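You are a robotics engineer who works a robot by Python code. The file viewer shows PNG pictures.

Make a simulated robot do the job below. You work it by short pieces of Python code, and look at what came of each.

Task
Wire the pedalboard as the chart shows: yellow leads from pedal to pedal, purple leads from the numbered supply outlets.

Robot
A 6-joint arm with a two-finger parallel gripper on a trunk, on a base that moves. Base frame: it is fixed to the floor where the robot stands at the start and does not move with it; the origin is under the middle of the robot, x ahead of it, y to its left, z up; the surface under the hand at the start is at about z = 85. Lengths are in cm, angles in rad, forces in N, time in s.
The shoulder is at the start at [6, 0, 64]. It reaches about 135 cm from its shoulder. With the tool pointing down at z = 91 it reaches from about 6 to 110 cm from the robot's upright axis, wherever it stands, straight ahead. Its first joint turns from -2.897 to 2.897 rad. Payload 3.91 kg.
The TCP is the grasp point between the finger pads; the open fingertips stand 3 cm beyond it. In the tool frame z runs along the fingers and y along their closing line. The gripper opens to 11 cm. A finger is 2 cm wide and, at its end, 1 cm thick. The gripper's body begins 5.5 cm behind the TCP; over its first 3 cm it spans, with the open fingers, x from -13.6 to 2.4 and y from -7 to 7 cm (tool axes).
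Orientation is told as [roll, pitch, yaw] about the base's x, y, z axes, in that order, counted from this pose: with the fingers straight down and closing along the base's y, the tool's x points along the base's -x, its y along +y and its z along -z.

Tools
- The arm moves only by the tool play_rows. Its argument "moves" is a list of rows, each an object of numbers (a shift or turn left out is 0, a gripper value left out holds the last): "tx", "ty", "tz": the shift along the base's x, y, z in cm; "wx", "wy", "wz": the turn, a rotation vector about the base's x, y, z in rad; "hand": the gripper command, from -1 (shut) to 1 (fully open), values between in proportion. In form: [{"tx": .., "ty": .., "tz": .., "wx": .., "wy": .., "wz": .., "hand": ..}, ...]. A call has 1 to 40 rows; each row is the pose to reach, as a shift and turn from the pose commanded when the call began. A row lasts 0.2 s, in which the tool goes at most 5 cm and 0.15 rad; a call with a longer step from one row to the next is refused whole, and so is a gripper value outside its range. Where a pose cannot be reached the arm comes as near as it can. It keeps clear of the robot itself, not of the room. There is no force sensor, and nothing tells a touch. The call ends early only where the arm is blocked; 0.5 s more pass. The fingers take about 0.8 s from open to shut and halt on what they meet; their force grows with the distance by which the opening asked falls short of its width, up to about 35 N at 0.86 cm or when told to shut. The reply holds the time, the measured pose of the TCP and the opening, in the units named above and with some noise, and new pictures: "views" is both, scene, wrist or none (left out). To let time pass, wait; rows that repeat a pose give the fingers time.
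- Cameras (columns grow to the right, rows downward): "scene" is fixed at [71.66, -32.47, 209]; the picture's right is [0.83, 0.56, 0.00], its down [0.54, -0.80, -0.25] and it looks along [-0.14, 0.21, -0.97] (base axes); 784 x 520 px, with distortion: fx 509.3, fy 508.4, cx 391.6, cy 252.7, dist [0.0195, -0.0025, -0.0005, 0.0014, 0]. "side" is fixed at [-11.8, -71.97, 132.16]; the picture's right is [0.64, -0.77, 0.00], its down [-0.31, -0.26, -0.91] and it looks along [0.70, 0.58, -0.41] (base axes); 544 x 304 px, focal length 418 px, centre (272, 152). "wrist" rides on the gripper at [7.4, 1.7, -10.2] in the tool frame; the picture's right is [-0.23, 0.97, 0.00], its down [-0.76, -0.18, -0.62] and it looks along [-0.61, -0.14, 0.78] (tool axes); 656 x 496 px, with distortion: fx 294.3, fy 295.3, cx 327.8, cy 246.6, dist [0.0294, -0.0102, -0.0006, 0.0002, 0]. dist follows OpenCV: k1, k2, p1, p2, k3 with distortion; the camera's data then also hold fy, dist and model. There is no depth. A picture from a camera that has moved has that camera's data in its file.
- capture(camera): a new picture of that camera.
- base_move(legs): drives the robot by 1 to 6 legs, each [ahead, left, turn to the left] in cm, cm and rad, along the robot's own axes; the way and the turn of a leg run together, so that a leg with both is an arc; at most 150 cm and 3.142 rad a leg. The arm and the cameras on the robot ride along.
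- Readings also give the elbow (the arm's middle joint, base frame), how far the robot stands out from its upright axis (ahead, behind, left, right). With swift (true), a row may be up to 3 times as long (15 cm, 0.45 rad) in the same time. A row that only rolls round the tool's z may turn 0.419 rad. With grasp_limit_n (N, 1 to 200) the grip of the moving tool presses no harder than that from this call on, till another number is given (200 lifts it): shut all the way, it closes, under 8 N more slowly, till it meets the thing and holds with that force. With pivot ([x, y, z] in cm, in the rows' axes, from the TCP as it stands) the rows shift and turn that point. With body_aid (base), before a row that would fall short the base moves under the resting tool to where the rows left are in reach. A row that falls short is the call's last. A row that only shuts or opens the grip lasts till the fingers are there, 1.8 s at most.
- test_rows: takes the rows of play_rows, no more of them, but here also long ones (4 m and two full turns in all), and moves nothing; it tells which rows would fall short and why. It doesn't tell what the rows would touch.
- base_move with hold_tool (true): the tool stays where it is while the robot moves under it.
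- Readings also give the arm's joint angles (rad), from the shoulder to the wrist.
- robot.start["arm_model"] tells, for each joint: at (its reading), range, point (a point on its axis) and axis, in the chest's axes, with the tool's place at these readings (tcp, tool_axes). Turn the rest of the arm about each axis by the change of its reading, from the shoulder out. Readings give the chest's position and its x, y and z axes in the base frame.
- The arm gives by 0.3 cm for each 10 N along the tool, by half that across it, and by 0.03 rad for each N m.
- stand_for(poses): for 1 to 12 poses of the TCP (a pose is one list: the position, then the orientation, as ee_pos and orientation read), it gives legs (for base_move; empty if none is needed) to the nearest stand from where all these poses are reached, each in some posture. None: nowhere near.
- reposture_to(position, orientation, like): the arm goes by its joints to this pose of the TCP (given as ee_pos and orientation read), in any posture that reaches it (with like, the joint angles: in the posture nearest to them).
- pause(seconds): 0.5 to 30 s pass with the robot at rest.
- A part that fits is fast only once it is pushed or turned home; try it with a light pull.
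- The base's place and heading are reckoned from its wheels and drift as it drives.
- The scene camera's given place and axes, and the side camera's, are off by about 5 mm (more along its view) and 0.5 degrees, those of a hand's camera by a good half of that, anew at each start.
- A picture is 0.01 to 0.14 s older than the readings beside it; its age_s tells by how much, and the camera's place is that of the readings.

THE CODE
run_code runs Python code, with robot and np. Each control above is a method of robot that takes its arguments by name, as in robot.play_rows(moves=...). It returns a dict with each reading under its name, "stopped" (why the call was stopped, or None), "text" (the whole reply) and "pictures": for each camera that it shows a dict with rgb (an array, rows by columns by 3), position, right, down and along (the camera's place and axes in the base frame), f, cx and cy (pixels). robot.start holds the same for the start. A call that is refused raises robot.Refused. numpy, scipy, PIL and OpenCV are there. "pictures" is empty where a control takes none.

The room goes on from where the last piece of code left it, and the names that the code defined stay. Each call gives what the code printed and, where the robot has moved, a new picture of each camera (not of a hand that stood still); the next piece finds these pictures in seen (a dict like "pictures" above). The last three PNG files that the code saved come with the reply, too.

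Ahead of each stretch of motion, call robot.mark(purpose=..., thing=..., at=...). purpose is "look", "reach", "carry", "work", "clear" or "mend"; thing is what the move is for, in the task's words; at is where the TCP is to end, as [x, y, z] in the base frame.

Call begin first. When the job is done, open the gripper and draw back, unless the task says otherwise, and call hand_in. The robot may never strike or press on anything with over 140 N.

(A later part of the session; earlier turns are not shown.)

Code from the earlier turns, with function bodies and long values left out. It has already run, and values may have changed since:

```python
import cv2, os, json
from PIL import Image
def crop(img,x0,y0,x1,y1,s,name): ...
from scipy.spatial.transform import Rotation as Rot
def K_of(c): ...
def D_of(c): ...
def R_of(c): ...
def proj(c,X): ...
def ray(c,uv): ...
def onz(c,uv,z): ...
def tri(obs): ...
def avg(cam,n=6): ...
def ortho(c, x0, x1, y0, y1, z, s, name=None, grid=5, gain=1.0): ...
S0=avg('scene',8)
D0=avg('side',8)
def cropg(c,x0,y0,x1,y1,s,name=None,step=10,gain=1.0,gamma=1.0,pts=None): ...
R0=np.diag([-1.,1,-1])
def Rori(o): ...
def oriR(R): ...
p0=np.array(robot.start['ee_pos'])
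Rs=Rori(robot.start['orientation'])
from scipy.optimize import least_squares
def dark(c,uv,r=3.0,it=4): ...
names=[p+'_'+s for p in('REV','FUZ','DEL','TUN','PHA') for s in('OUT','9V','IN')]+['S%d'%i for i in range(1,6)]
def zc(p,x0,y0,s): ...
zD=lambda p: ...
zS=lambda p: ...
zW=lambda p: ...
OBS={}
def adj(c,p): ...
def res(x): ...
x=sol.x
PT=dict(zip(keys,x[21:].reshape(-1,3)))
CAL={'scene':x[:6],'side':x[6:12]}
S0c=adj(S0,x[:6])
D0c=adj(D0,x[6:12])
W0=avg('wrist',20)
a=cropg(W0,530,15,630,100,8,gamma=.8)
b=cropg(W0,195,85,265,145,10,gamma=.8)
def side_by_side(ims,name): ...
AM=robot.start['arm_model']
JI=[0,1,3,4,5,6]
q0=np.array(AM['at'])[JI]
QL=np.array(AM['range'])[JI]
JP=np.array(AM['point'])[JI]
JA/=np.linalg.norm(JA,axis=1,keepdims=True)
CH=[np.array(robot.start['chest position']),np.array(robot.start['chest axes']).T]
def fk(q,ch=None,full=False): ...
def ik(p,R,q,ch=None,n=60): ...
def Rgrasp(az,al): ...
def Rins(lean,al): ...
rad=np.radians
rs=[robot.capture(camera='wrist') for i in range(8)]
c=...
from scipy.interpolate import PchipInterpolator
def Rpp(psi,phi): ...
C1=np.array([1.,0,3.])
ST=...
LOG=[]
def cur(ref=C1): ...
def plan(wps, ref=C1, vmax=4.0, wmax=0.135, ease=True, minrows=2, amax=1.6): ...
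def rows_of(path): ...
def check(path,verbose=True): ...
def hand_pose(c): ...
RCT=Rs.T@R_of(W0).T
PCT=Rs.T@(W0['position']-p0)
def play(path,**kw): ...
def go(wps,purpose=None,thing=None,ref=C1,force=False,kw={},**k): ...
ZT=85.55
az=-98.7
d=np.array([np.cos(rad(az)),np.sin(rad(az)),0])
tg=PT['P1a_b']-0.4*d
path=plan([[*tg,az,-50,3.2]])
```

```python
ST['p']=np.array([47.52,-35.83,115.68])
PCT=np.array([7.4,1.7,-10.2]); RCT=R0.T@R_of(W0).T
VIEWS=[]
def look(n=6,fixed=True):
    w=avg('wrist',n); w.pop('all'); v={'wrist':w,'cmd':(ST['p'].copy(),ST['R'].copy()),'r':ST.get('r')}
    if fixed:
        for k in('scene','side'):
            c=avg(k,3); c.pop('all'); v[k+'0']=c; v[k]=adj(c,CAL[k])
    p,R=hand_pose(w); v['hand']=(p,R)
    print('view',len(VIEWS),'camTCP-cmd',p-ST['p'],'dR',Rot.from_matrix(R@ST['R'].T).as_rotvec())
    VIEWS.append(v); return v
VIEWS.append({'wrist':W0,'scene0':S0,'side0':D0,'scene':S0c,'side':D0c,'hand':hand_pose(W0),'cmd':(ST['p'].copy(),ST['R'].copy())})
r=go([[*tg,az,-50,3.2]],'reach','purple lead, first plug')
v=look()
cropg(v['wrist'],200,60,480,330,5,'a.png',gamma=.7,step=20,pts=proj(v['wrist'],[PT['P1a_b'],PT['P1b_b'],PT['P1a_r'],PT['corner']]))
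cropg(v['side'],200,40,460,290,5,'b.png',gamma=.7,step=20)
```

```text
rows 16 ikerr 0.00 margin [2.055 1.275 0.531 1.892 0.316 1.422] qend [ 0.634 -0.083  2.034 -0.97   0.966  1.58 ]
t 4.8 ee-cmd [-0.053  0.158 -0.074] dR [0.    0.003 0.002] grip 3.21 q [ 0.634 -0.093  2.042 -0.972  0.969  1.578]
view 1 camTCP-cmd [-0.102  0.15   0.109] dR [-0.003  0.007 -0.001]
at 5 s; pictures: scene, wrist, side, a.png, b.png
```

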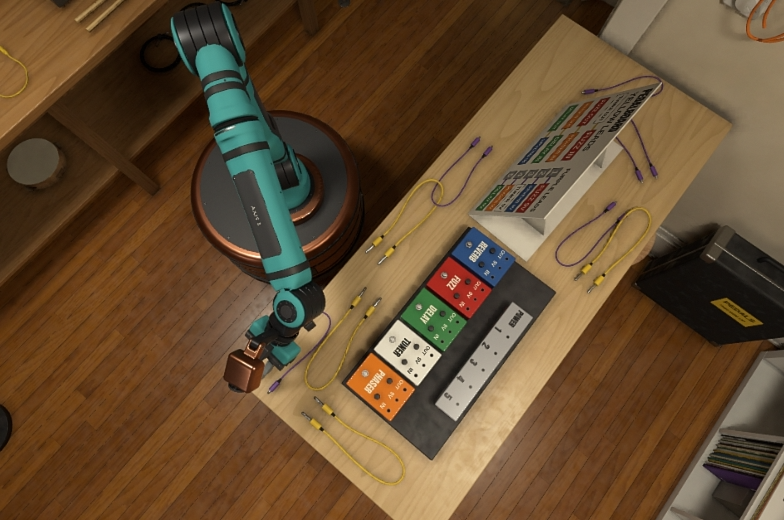

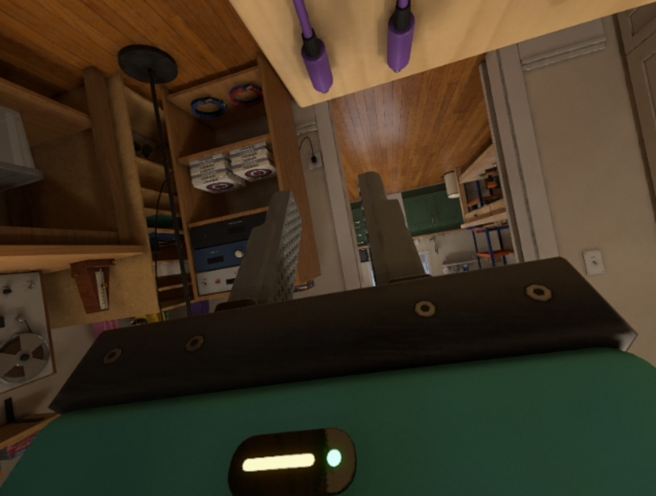

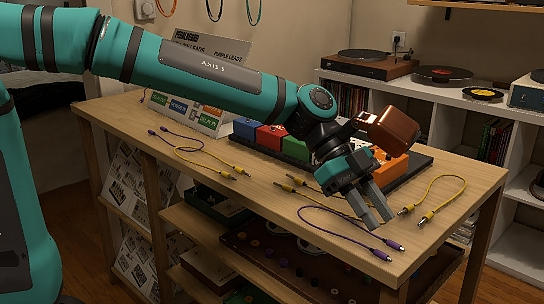

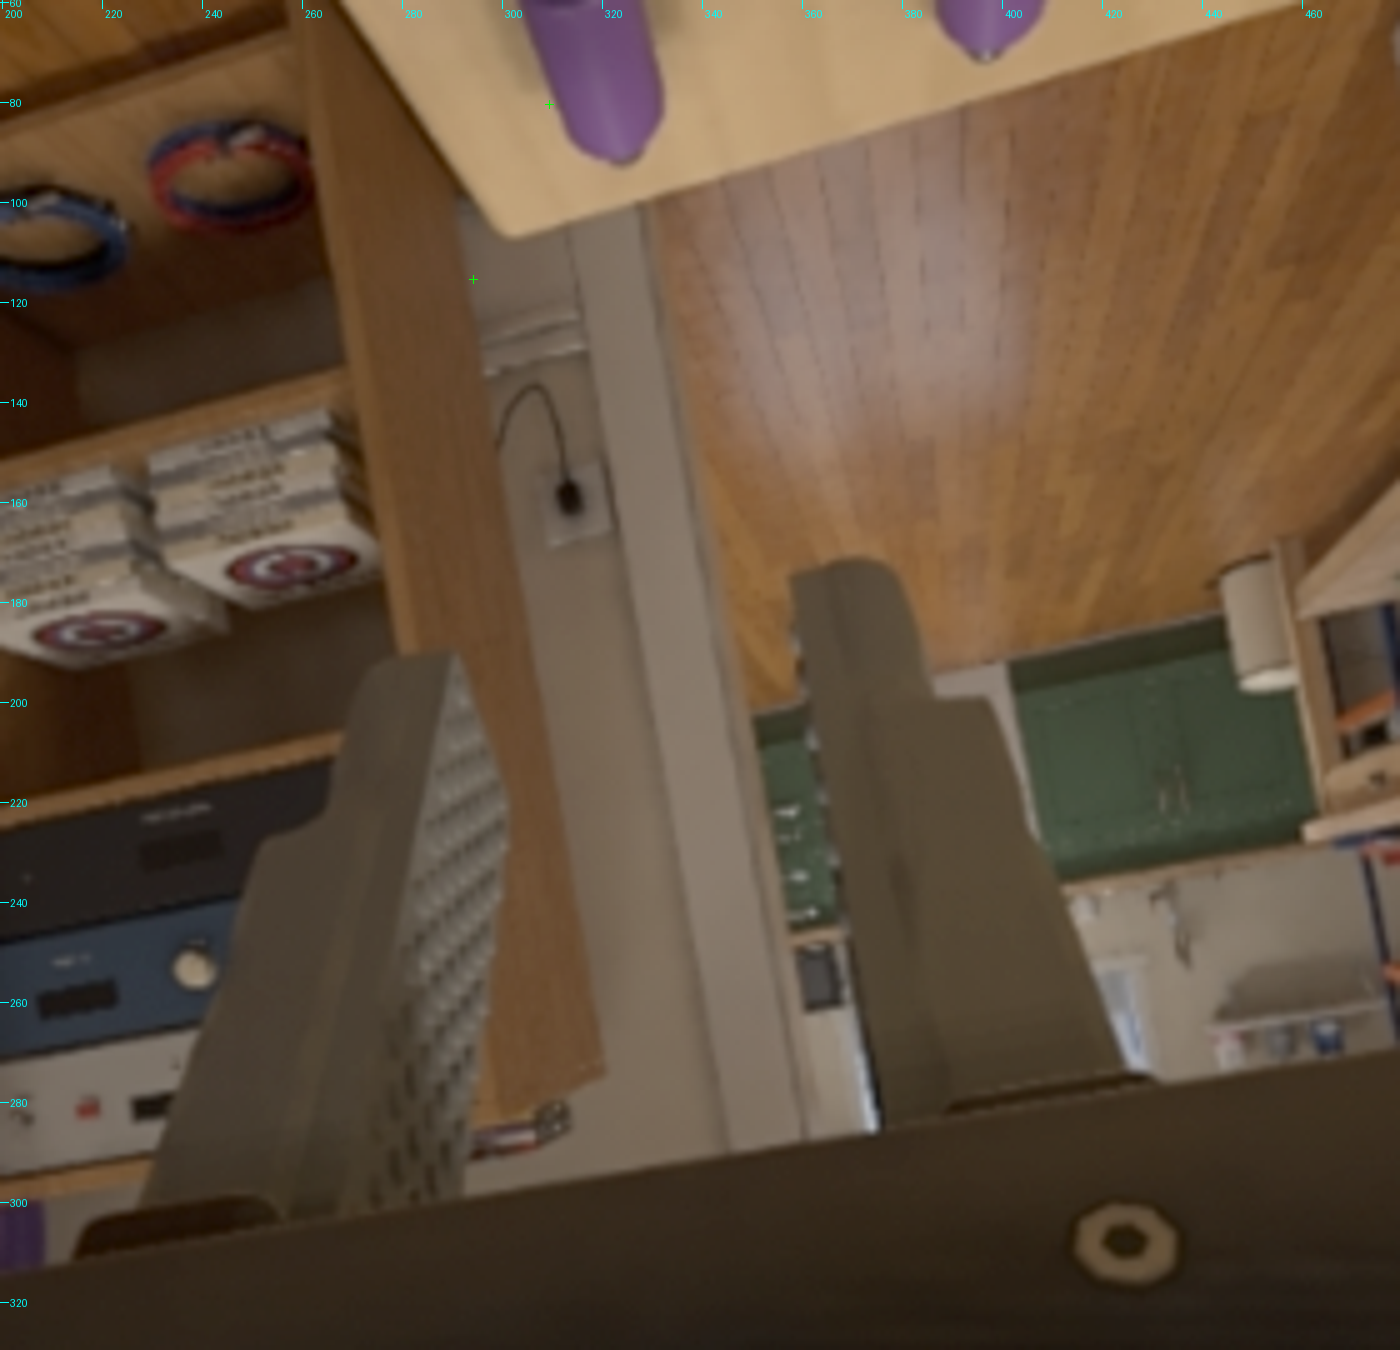

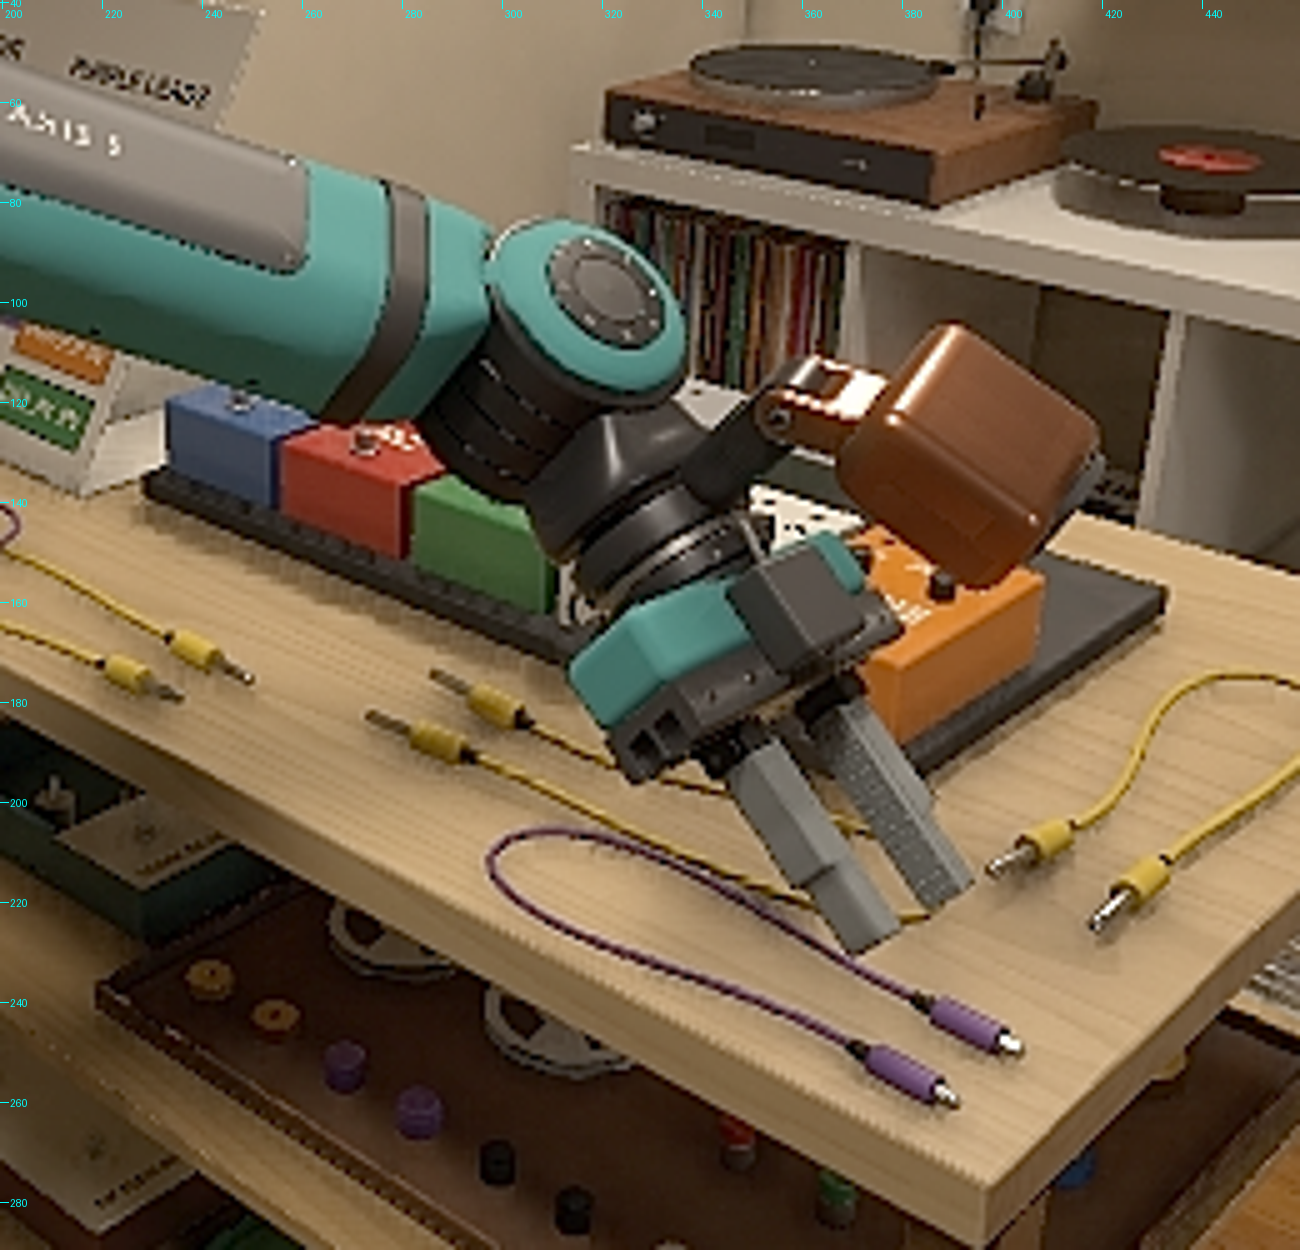

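```python
v=VIEWS[1]
cropg(v['wrist'],280,0,430,120,8,'a.png',gamma=.7,step=10)
p,R=v['hand']
Tp=np.array([[1,1.7,3],[-1,1.7,3],[1,-1.7,3],[-1,-1.7,3],[7.4,1.7,-10.2],[-13.6,0,-5.5],[-11,0,-5.5],[-8,0,-5.5],[0,0,-5.5]])
cropg(v['side'],295,95,430,245,8,'b.png',gamma=.6,pts=proj(v['side'],p+Tp@R.T))
cropg(v['scene'],215,280,335,400,8,'c.png',gamma=.6,pts=proj(v['scene'],p+Tp@R.T))
```

```text
at 5 s; pictures: a.png, b.png, c.png
```

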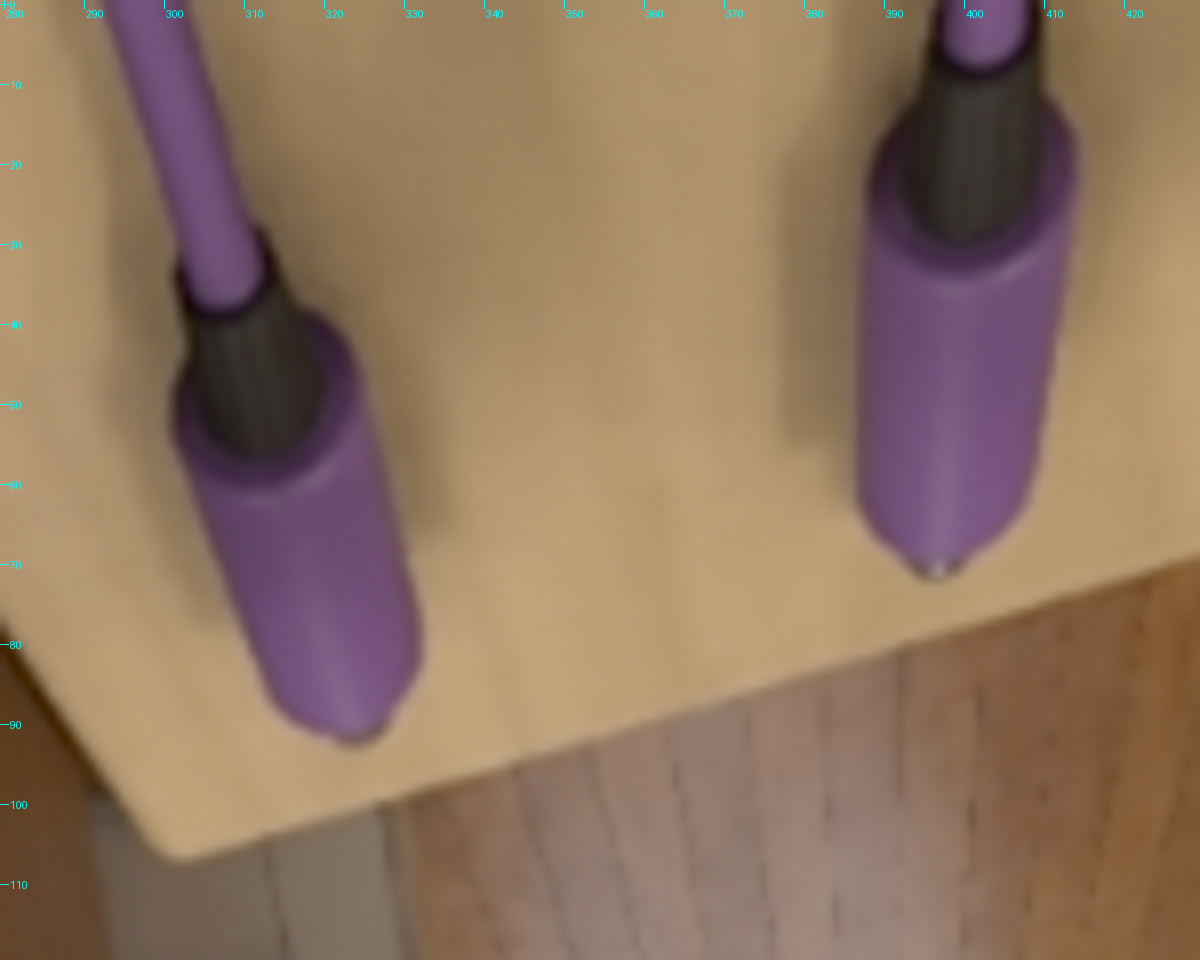

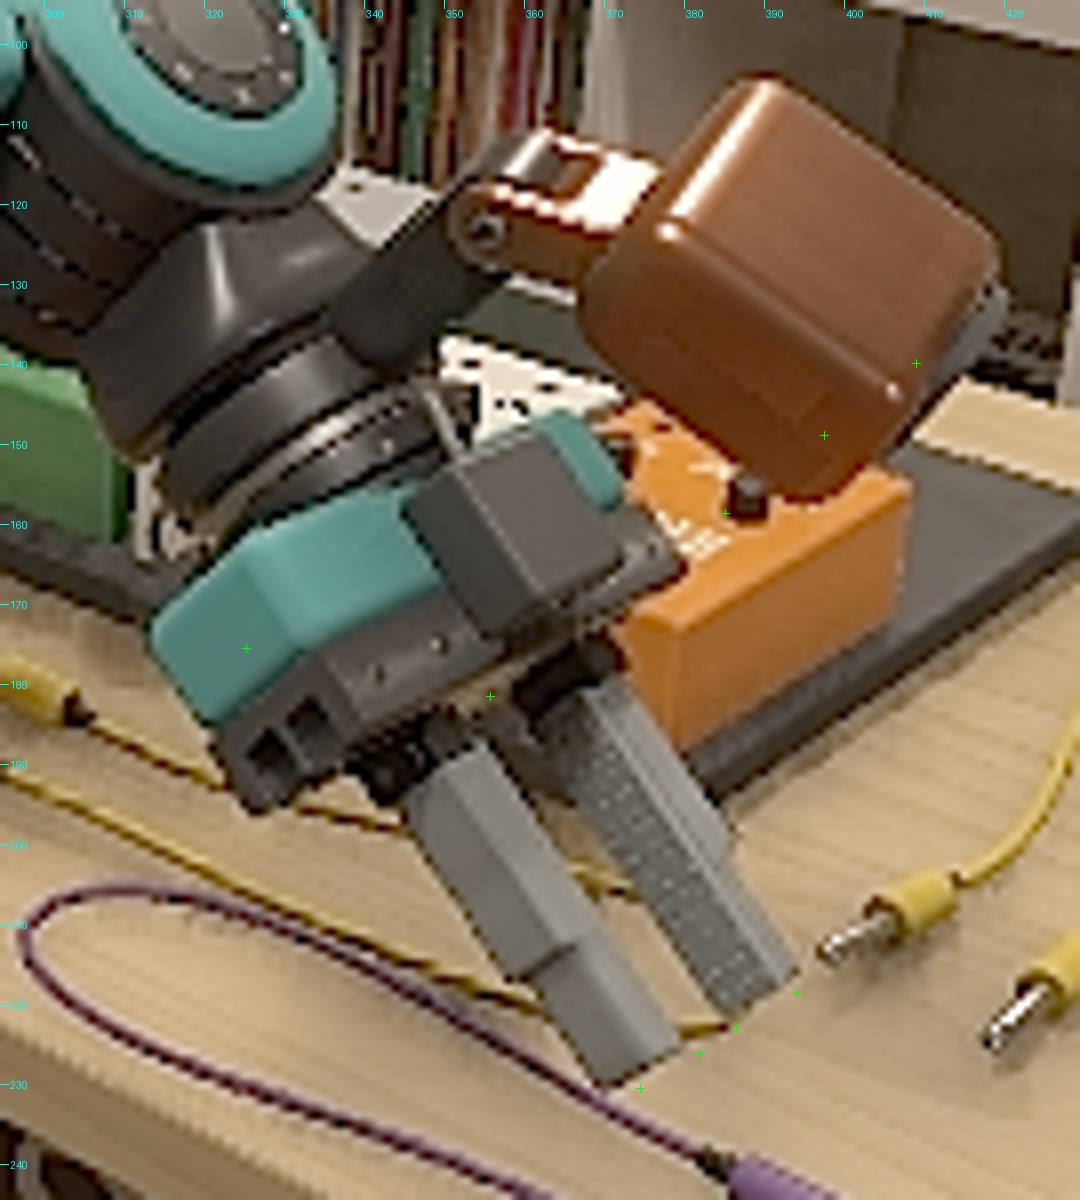

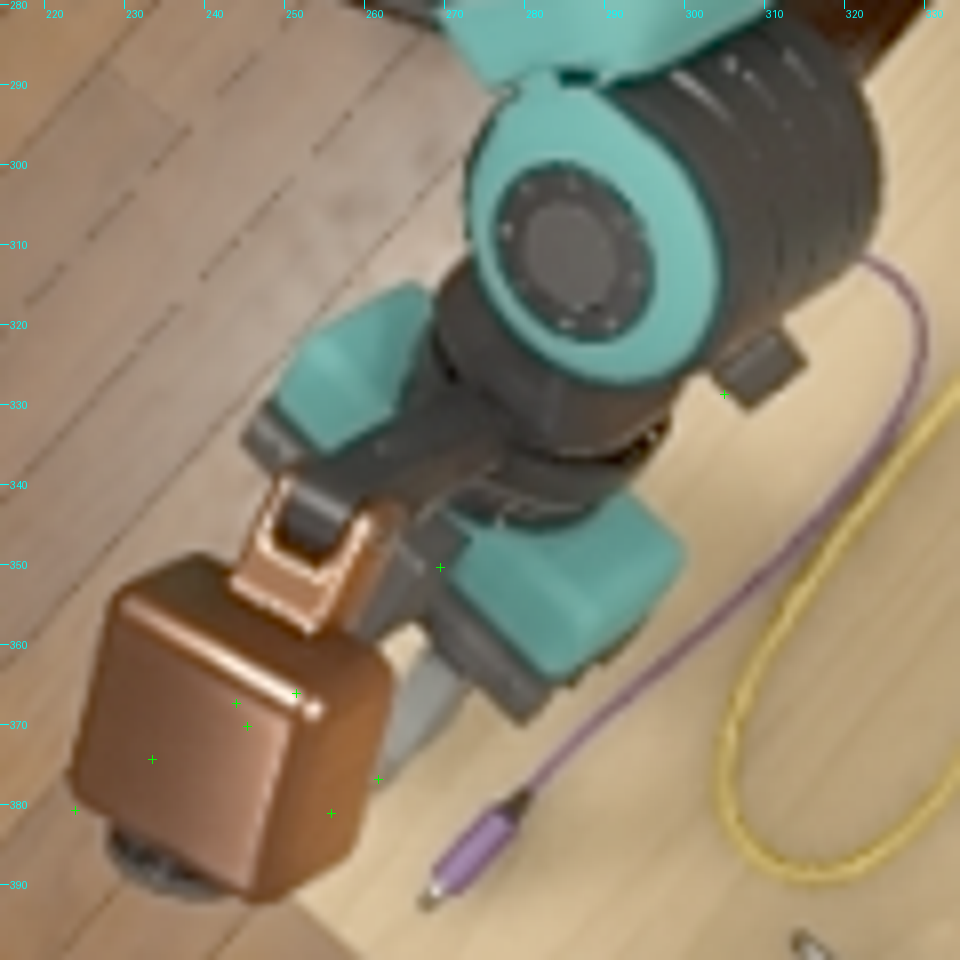

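```python
# landmark obs: (view, cam, name, uv, sigma); tool obs: (view, cam, (x, side, z), uv, sigma)
LM=[]
for n,o in OBS.items():
    for k,uv in o.items(): LM.append((0,k,n,np.array(uv),0.25 if n in names else 0.5))
for n,uv in {'P1a_e':(233.3,98.5),'P1a_f':(211.7,100.1),'P1b_e':(243.1,132.1),'P1b_f':(223.4,134.6)}.items(): LM.append((0,'wrist',n,np.array(uv),.4))
for n,uv in {'P1a_e':(312.6,49.3),'P1a_r':(307.4,33),'P1b_e':(401,21.3),'P1b_r':(402.5,3),'P1a_f':(322,81.5),'P1b_f':(397.5,60),'corner':(301,107.6)}.items(): LM.append((1,'wrist',n,np.array(uv),.8))
TO=[(0,'wrist',(1,1,3),(441,156),.7),(0,'wrist',(-1,1,3),(441,193),1.5),(0,'wrist',(1,-1,3),(217.5,205.5),.7),(0,'wrist',(-1,-1,3),(233,233),1.),
    (1,'wrist',(1,1,3),(357.7,174.8),.5),(1,'wrist',(1,-1,3),(290.3,190),.5),(1,'wrist',(-1,-1,3),(301,220),1.),
    (0,'side',(1,1,3),(303,85.2),.8),(0,'side',(-1,1,3),(308.3,83.5),.8),
    (1,'side',(1,1,3),(385.7,221.8),.6),(1,'side',(-1,1,3),(392.3,217.5),.8),(1,'side',(-1,-1,3),(379.6,225),.6)]
VIEWS[0]['w']=11.0; VIEWS[1]['w']=3.2
HE=np.zeros(6)
def wcam(c,he=None,dh=np.zeros(6)):
    # wrist camera with mount correction he (tool axes) and hand pose correction dh (base axes)
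    he=HE if he is None else he
    p,R=hand_pose(c); R=Rot.from_rotvec(dh[3:]).as_matrix()@R; p=p+dh[:3]
    Rc=R@Rot.from_rotvec(he[3:]).as_matrix()@RCT
    c2=dict(c); c2['position']=p+R@(PCT+he[:3]); c2['right'],c2['down'],c2['along']=Rc.T; c2['hand']=(p,R); return c2
def BA(sp=0.05,sr=0.002,verbose=True):
    global HE,ZT,ZP,ZS,FG
    ks=sorted({o[2] for o in LM}); vs=sorted({o[0] for o in LM}|{o[0] for o in TO})
    for n in ks:
        if n not in PT: PT[n]=PT[n[:-1]+'b'].copy()
    ki={n:i for i,n in enumerate(ks)}; vi={n:i for i,n in enumerate(vs)}; nv=len(vs)
    grp={}
    for o in LM: grp.setdefault((o[0],o[1]),[]).append(o)
    def unpack(x): return x[:6],x[6:12],x[12:18],x[18:21],x[21:24],x[24:24+6*nv].reshape(-1,6),x[24+6*nv:].reshape(-1,3)
    def res(x,show=False):
        a,b,he,zz,fg,dh,X=unpack(x); r=[]
        cc={'scene':adj(S0,a),'side':adj(D0,b)}; wc={i:wcam(VIEWS[i]['wrist'],he,dh[vi[i]]) for i in vs}
        for (i,k),os_ in grp.items():
            e=proj(wc[i] if k=='wrist' else cc[k],X[[ki[o[2]] for o in os_]])-np.array([o[3] for o in os_])
            r.append((e/np.array([o[4] for o in os_])[:,None]).ravel())
            if show: print(i,k,'rms %.2f'%np.sqrt((e**2).mean()),[(o[2],np.round(ee,1).tolist()) for o,ee in zip(os_,e) if np.abs(ee).max()>2.5*o[4]])
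        for i,k,t,uv,sg in TO:
            p,R=wc[i]['hand']; T=np.array([t[0]*(1+fg[0]),t[1]*(VIEWS[i]['w']/2+fg[1]),t[2]+fg[2]])
            e=proj(wc[i] if k=='wrist' else cc[k],p+R@T)-uv; r.append(e/sg)
            if show and np.abs(e).max()>1.5*sg: print('tool',i,k,t,e)
        q=[]
        for n,Xn in zip(ks,X):
            if n in names: q.append((Xn[2]-(zz[2] if n[0]=='S' else zz[1]))/0.02)
            elif n=='corner': q.append((Xn[2]-zz[0])/0.1)
            elif n.endswith('_b'):
                q.append((Xn[2]-zz[0]-(0.75 if n[0]=='Y' else .65))/0.05)
                if n[:-1]+'e' in ki: q+=list((Xn-(X[ki[n[:-1]+'e']]+X[ki[n[:-1]+'f']])/2)/0.02)
        r+=[np.array(q),a[:3]/.5,a[3:]/.009,b[:3]/.5,b[3:]/.009,he[:3]/.3,he[3:]/.005,fg/[.05,.15,.1],(dh/np.r_[[sp]*3,[sr]*3]).ravel()]
        return np.concatenate(r)
    x0=np.r_[CAL['scene'],CAL['side'],HE,ZT,91.8,91.7,np.zeros(3+6*nv),np.array([PT[n] for n in ks]).ravel()]
    s=least_squares(res,x0,x_scale='jac',loss='soft_l1',f_scale=2.); a,b,he,zz,fg,dh,X=unpack(s.x)
    sd=np.sqrt(np.diag(np.linalg.inv(s.jac.T@s.jac)))
    CAL['scene'],CAL['side']=a,b; HE=he; ZT,ZP,ZS=zz; FG=fg; PT.update(zip(ks,X))
    for i in vs: VIEWS[i]['dh']=dh[vi[i]]
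    if verbose:
        res(s.x,True); print('scene',a,'\nside',b,'\nHE',he,sd[12:18],'\nz',zz,sd[18:21],'fg',fg,'\ndh',dh)
BA()
for n in PT:
    if n.startswith('P1'): print(n,PT[n])
```

```text
0 side rms 0.26 []
0 scene rms 0.19 []
0 wrist rms 0.20 []
1 wrist rms 0.18 []
scene [ 0.307 -0.768  1.085 -0.003 -0.006  0.01 ] 
side [-0.034 -0.144 -0.072 -0.004  0.003  0.007] 
HE [-0.199 -0.019  0.034  0.001  0.002  0.001] [0.058 0.043 0.088 0.002 0.003 0.003] 
z [85.14  91.522 91.461] [0.101 0.12  0.151] fg [-0.072  0.091  0.063] 
dh [[ 0.01   0.005 -0.035 -0.     0.    -0.   ]
 [-0.013  0.002  0.027 -0.     0.    -0.   ]]
P1a_b [ 45.729 -48.741  85.767]
P1b_b [ 49.776 -49.181  85.777]
P1a_t [ 45.401 -50.864  85.777]
P1b_t [ 49.532 -51.29   85.815]
P1a_r [ 46.059 -46.458  85.704]
P1b_r [ 50.046 -46.9    85.755]
P1a_e [ 45.939 -47.388  85.795]
P1a_f [ 45.519 -50.088  85.726]
P1b_e [ 49.933 -47.848  85.777]
P1b_f [ 49.627 -50.513  85.774]
at 5 s; pictures: none, as the robot has not moved
```

```python
w1=wcam(VIEWS[1]['wrist'],dh=VIEWS[1]['dh'])
for n,a,b in(('P1a_e',(301.3,52),(324,46)),('P1b_e',(387.8,23),(414.2,19)),('P1a_f',(312.5,85),(332,79)),('P1a_r',(301.6,34),(313,31))):
    D=np.linalg.norm(PT[n]-w1['position']); print(n,D,D*np.linalg.norm(ray(w1,a)-ray(w1,b)))
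dd=PT['P1a_t']-PT['P1a_r']; az=np.degrees(np.arctan2(dd[1],dd[0])); d=np.array([np.cos(rad(az)),np.sin(rad(az)),0]); print(az)
off=VIEWS[1]['hand'][0]+VIEWS[1]['hand'][1]@C1-cur()[:3]; print(off)
tg=PT['P1a_b']-0.38*d; tg[2]=ZT+0.2; tg-=off*0.7
r=go([[*tg,az,-50,3.2]],'reach','purple lead, first plug',vmax=2.5)
v=look(); w=wcam(v['wrist']); print(w['hand'][0]+w['hand'][1]@C1)
cropg(v['wrist'],250,110,410,260,7,'a.png',gamma=.6,pts=proj(w,[PT['P1a_'+k] for k in 'erft']))
cropg(v['side'],320,200,430,290,10,'b.png',gamma=.7)
```

```text
P1a_e 16.483374067405038 1.0765633408730009
P1b_e 16.60029196337047 1.113699039670567
P1a_f 18.808079732423614 1.120456457375406
P1a_r 15.788072295008442 0.5042244060385308
-98.49172479318791
[-0.123  0.143  0.116]
rows 5 ikerr 0.01 margin [2.228 1.388 0.459 1.816 1.05  1.297] qend [ 0.634 -0.034  2.107 -1.046  0.898  1.705]
t 6.4 ee-cmd [-0.146  0.218 -0.114] dR [ 0.     0.003 -0.002] grip 3.21 q [ 0.634 -0.042  2.114 -1.051  0.904  1.709]
view 2 camTCP-cmd [-0.13   0.181  0.117] dR [-0.004  0.006 -0.005]
[ 45.717 -48.293  85.384]
at 6 s; pictures: scene, wrist, side, a.png, b.png
```

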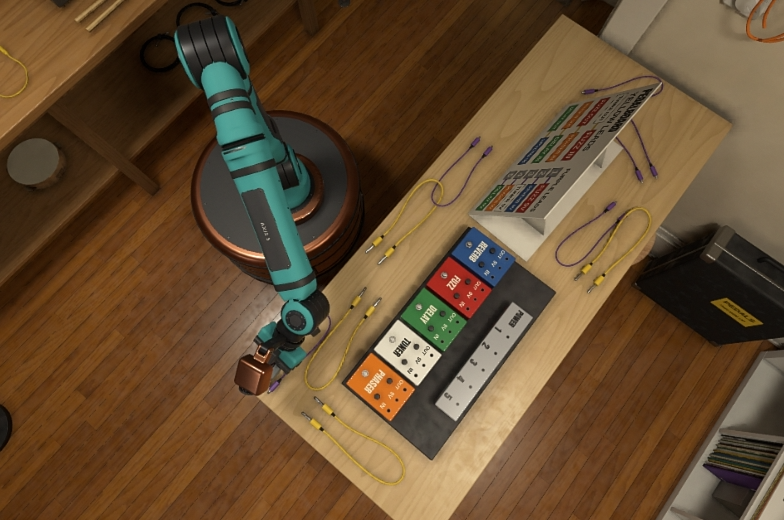

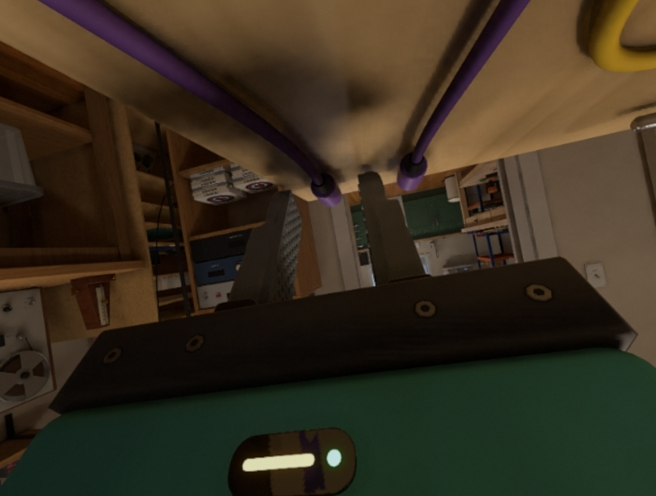

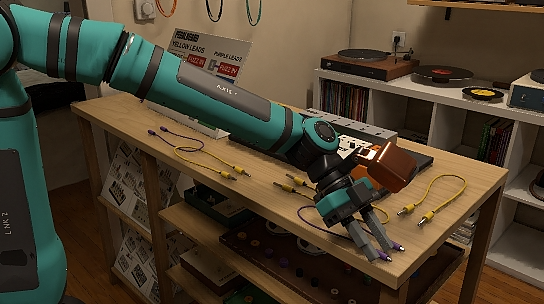

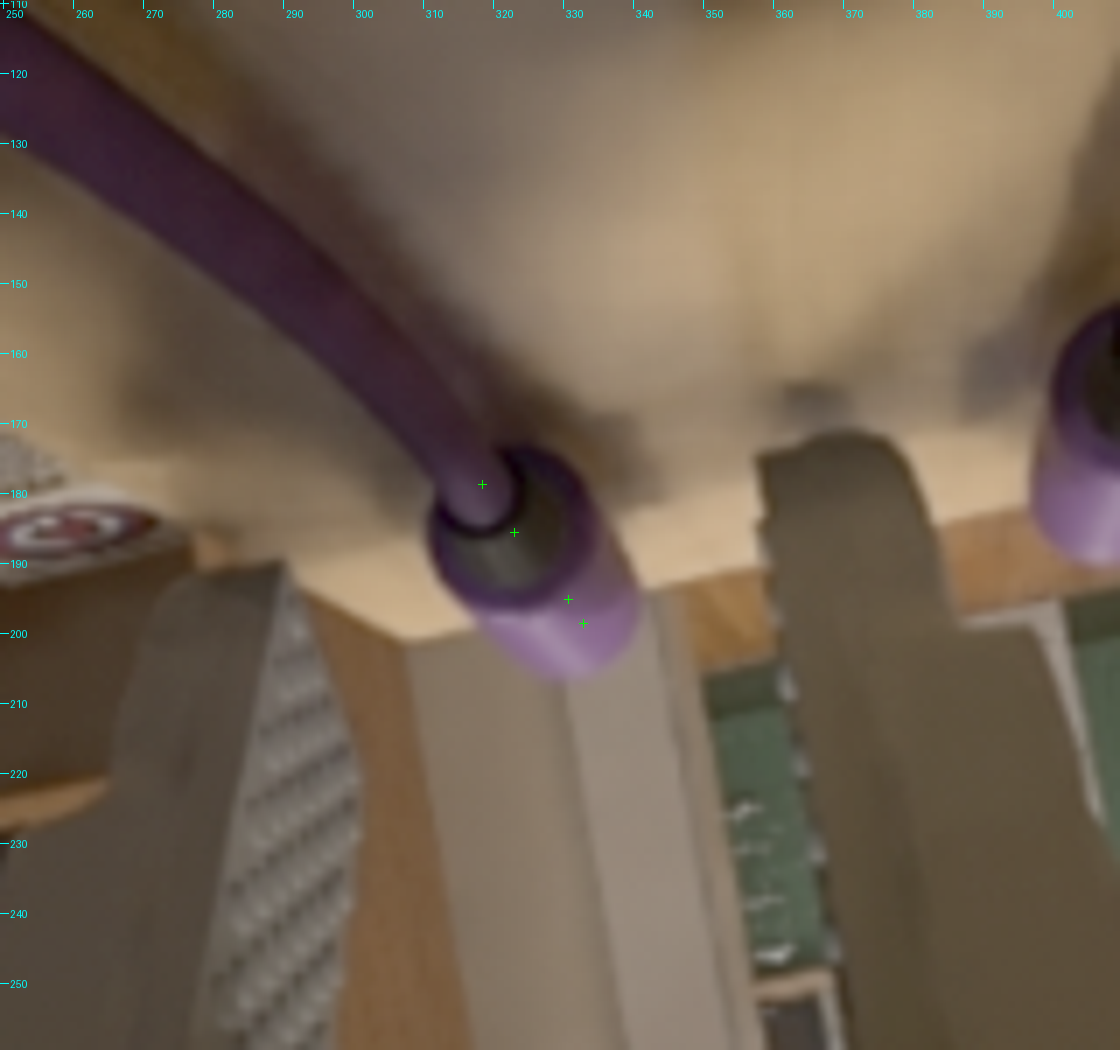

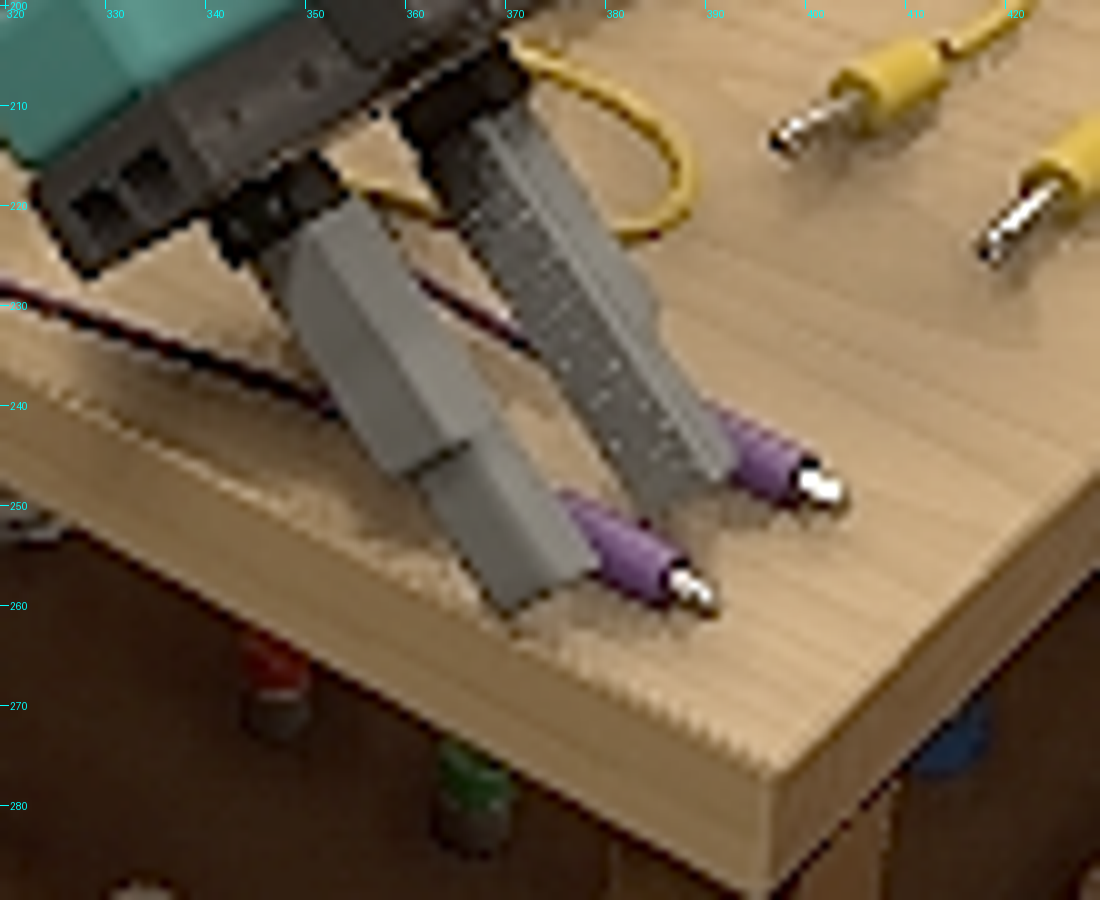

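```python
def state_path(states,ref=C1):
    return [(np.array(s[:3],float)-Rpp(s[3],s[4])@ref,Rpp(s[3],s[4]),np.array(s,float)) for s in states]
c=cur(); a=c.copy(); a[2]-=0.1; a[5]=2.4; b=a.copy(); b[5]=0
r=play(state_path([a,b]))
v=look(10); w=wcam(v['wrist']); print(w['hand'][0]+w['hand'][1]@C1)
cropg(v['wrist'],285,150,365,230,12,'a.png',gamma=.6,step=5,pts=proj(w,[PT['P1a_'+k] for k in 'erft']))
```

```text
t 7.3 ee-cmd [-0.196 -0.002 -0.034] dR [ 0.003 -0.003 -0.003] grip 1.04 q [ 0.635 -0.044  2.115 -1.044  0.897  1.707]
view 3 camTCP-cmd [-0.221  0.125  0.067] dR [ 0.002 -0.002 -0.005]
[ 45.647 -48.332  85.222]
at 7 s; pictures: scene, wrist, side, a.png
```

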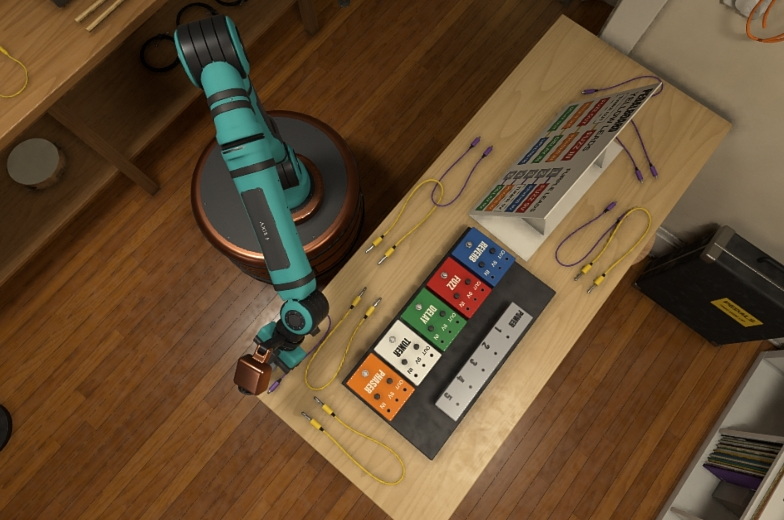

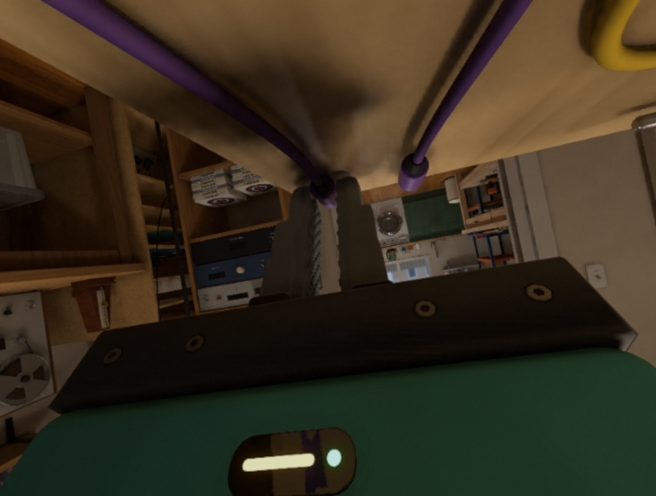

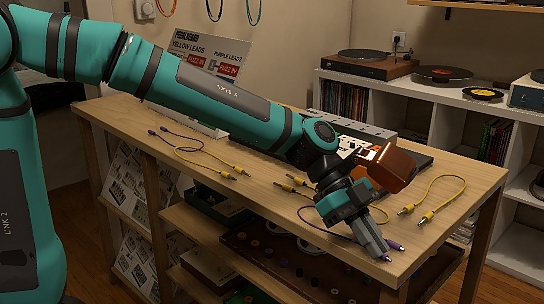

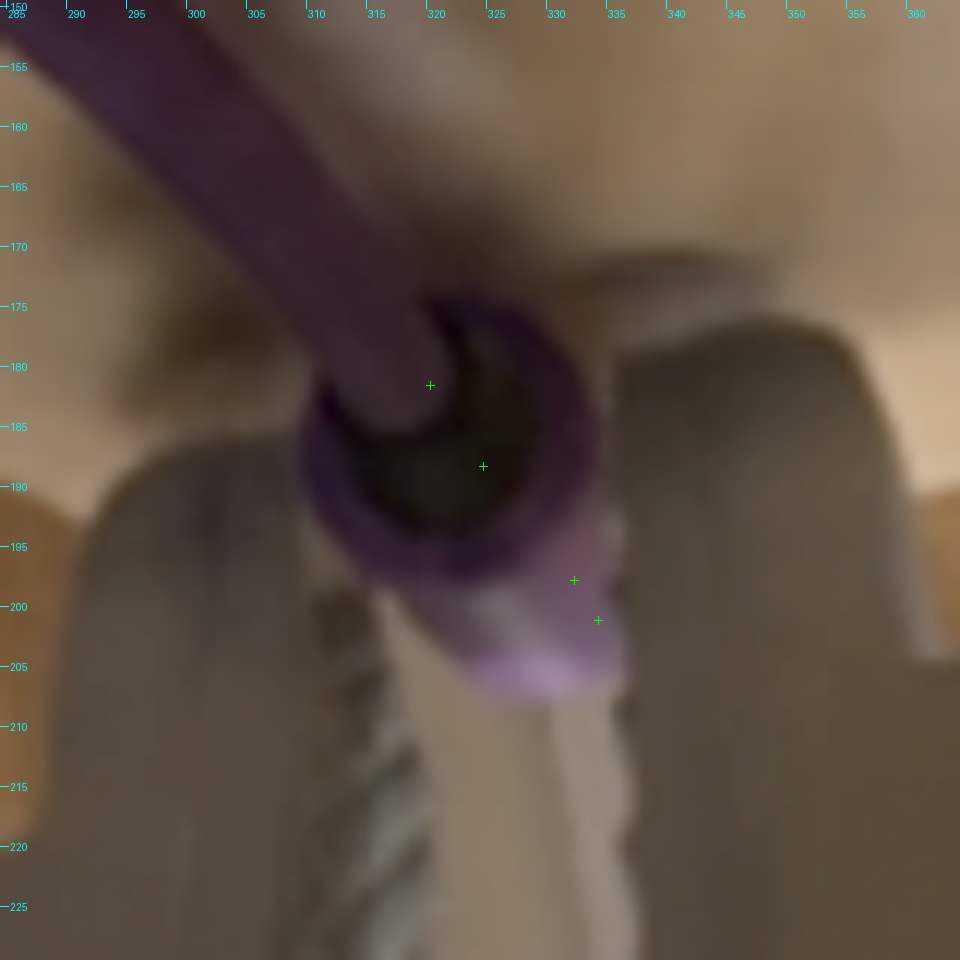

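```python
def gray(c): 
    g=cv2.cvtColor(c['rgb'],cv2.COLOR_RGB2GRAY).astype(np.float32); return g
def track(c1,c2,pts,pred=None,win=21):
    g1,g2=gray(c1),gray(c2); k=np.median(g1)/np.median(g2)
    f=lambda g: np.clip(255*(g/255)**0.6,0,255).astype(np.uint8)
    p=np.array(pts,np.float32).reshape(-1,1,2); q=p.copy() if pred is None else np.array(pred,np.float32).reshape(-1,1,2)
    q,st,er=cv2.calcOpticalFlowPyrLK(f(g1),f(g2*k),p,q,winSize=(win,win),maxLevel=1,flags=cv2.OPTFLOW_USE_INITIAL_FLOW)
    return q.reshape(-1,2)
a,b=VIEWS[2]['wrist'],VIEWS[3]['wrist']
pts=np.array([(595,275),(452,187),(495,240),(92,290),(25,365),(215,185),(413,168),(610,65),(640,122)],float)
q=track(a,b,pts)
wa,wb=wcam(a),wcam(b)
for p_,q_,D in zip(pts,q,[200]*6+[14.5,10,20]):
    X=wa['position']+ray(wa,p_)*D; print(p_,q_-p_,proj(wb,X)-p_)
```

```text
[595. 275.] [0.978 0.868] [1.252 1.015]
[452. 187.] [-0.127  1.392] [0.013 1.756]
[495. 240.] [0.363 1.073] [0.562 1.473]
[ 92. 290.] [0.511 2.654] [0.469 3.798]
[ 25. 365.] [0.342 3.515] [0.279 4.498]
[215. 185.] [0.345 2.369] [0.276 3.132]
[413. 168.] [1.088 0.211] [2.166 2.222]
[610.  65.] [ 1.722 -0.769] [5.966 0.53 ]
[640. 122.] [ 1.115 -0.513] [2.977 0.822]
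at 7 s; pictures: none, as the robot has not moved
```

```python
print({n:PT[n].round(2).tolist() for n in names})
s=PT['PHA_9V']
r=go([[46.3,-47.2,92.5,-102,-44,0],[57,-41,101.5,-145,-5,0],[s[0]-2.2,s[1]+.2,ZP+7,-185,40,0]],'carry','purple lead to PHASER 9V',vmax=3.5,wmax=0.12)
v=look(10); w=wcam(v['wrist'])
cropg(v['wrist'],130,20,650,300,3,'a.png',gamma=.7,step=20,pts=proj(w,[PT[n] for n in names]))
cropg(v['side'],250,50,460,280,5,'b.png',gamma=.7,step=20)
```

```text
{'REV_OUT': [78.4, 6.54, 91.52], 'REV_9V': [78.19, 3.71, 91.52], 'REV_IN': [77.95, 0.81, 91.52], 'FUZ_OUT': [77.65, -3.16, 91.52], 'FUZ_9V': [77.4, -6.02, 91.52], 'FUZ_IN': [77.17, -8.92, 91.52], 'DEL_OUT': [76.87, -12.88, 91.52], 'DEL_9V': [76.68, -15.76, 91.52], 'DEL_IN': [76.49, -18.69, 91.53], 'TUN_OUT': [76.14, -22.65, 91.52], 'TUN_9V': [75.92, -25.53, 91.52], 'TUN_IN': [75.69, -28.41, 91.53], 'PHA_OUT': [75.37, -32.4, 91.52], 'PHA_9V': [75.16, -35.27, 91.52], 'PHA_IN': [74.93, -38.18, 91.52], 'S1': [88.28, -9.18, 91.46], 'S2': [87.91, -13.94, 91.46], 'S3': [87.55, -18.71, 91.46], 'S4': [87.17, -23.47, 91.46], 'S5': [86.8, -28.3, 91.46]}
rows 21 ikerr 0.00 margin [2.191 1.402 0.48  1.855 0.443 0.586] qend [0.581 0.038 1.747 0.452 0.772 2.416]
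t 12.0 ee-cmd [-0.313  0.189 -0.178] dR [ 0.004  0.002 -0.004] grip 1.04 q [0.585 0.026 1.758 0.456 0.775 2.416]
view 4 camTCP-cmd [-0.481  0.136  0.074] dR [ 0.008  0.002 -0.002]
at 12 s; pictures: scene, wrist, side, a.png, b.png
```

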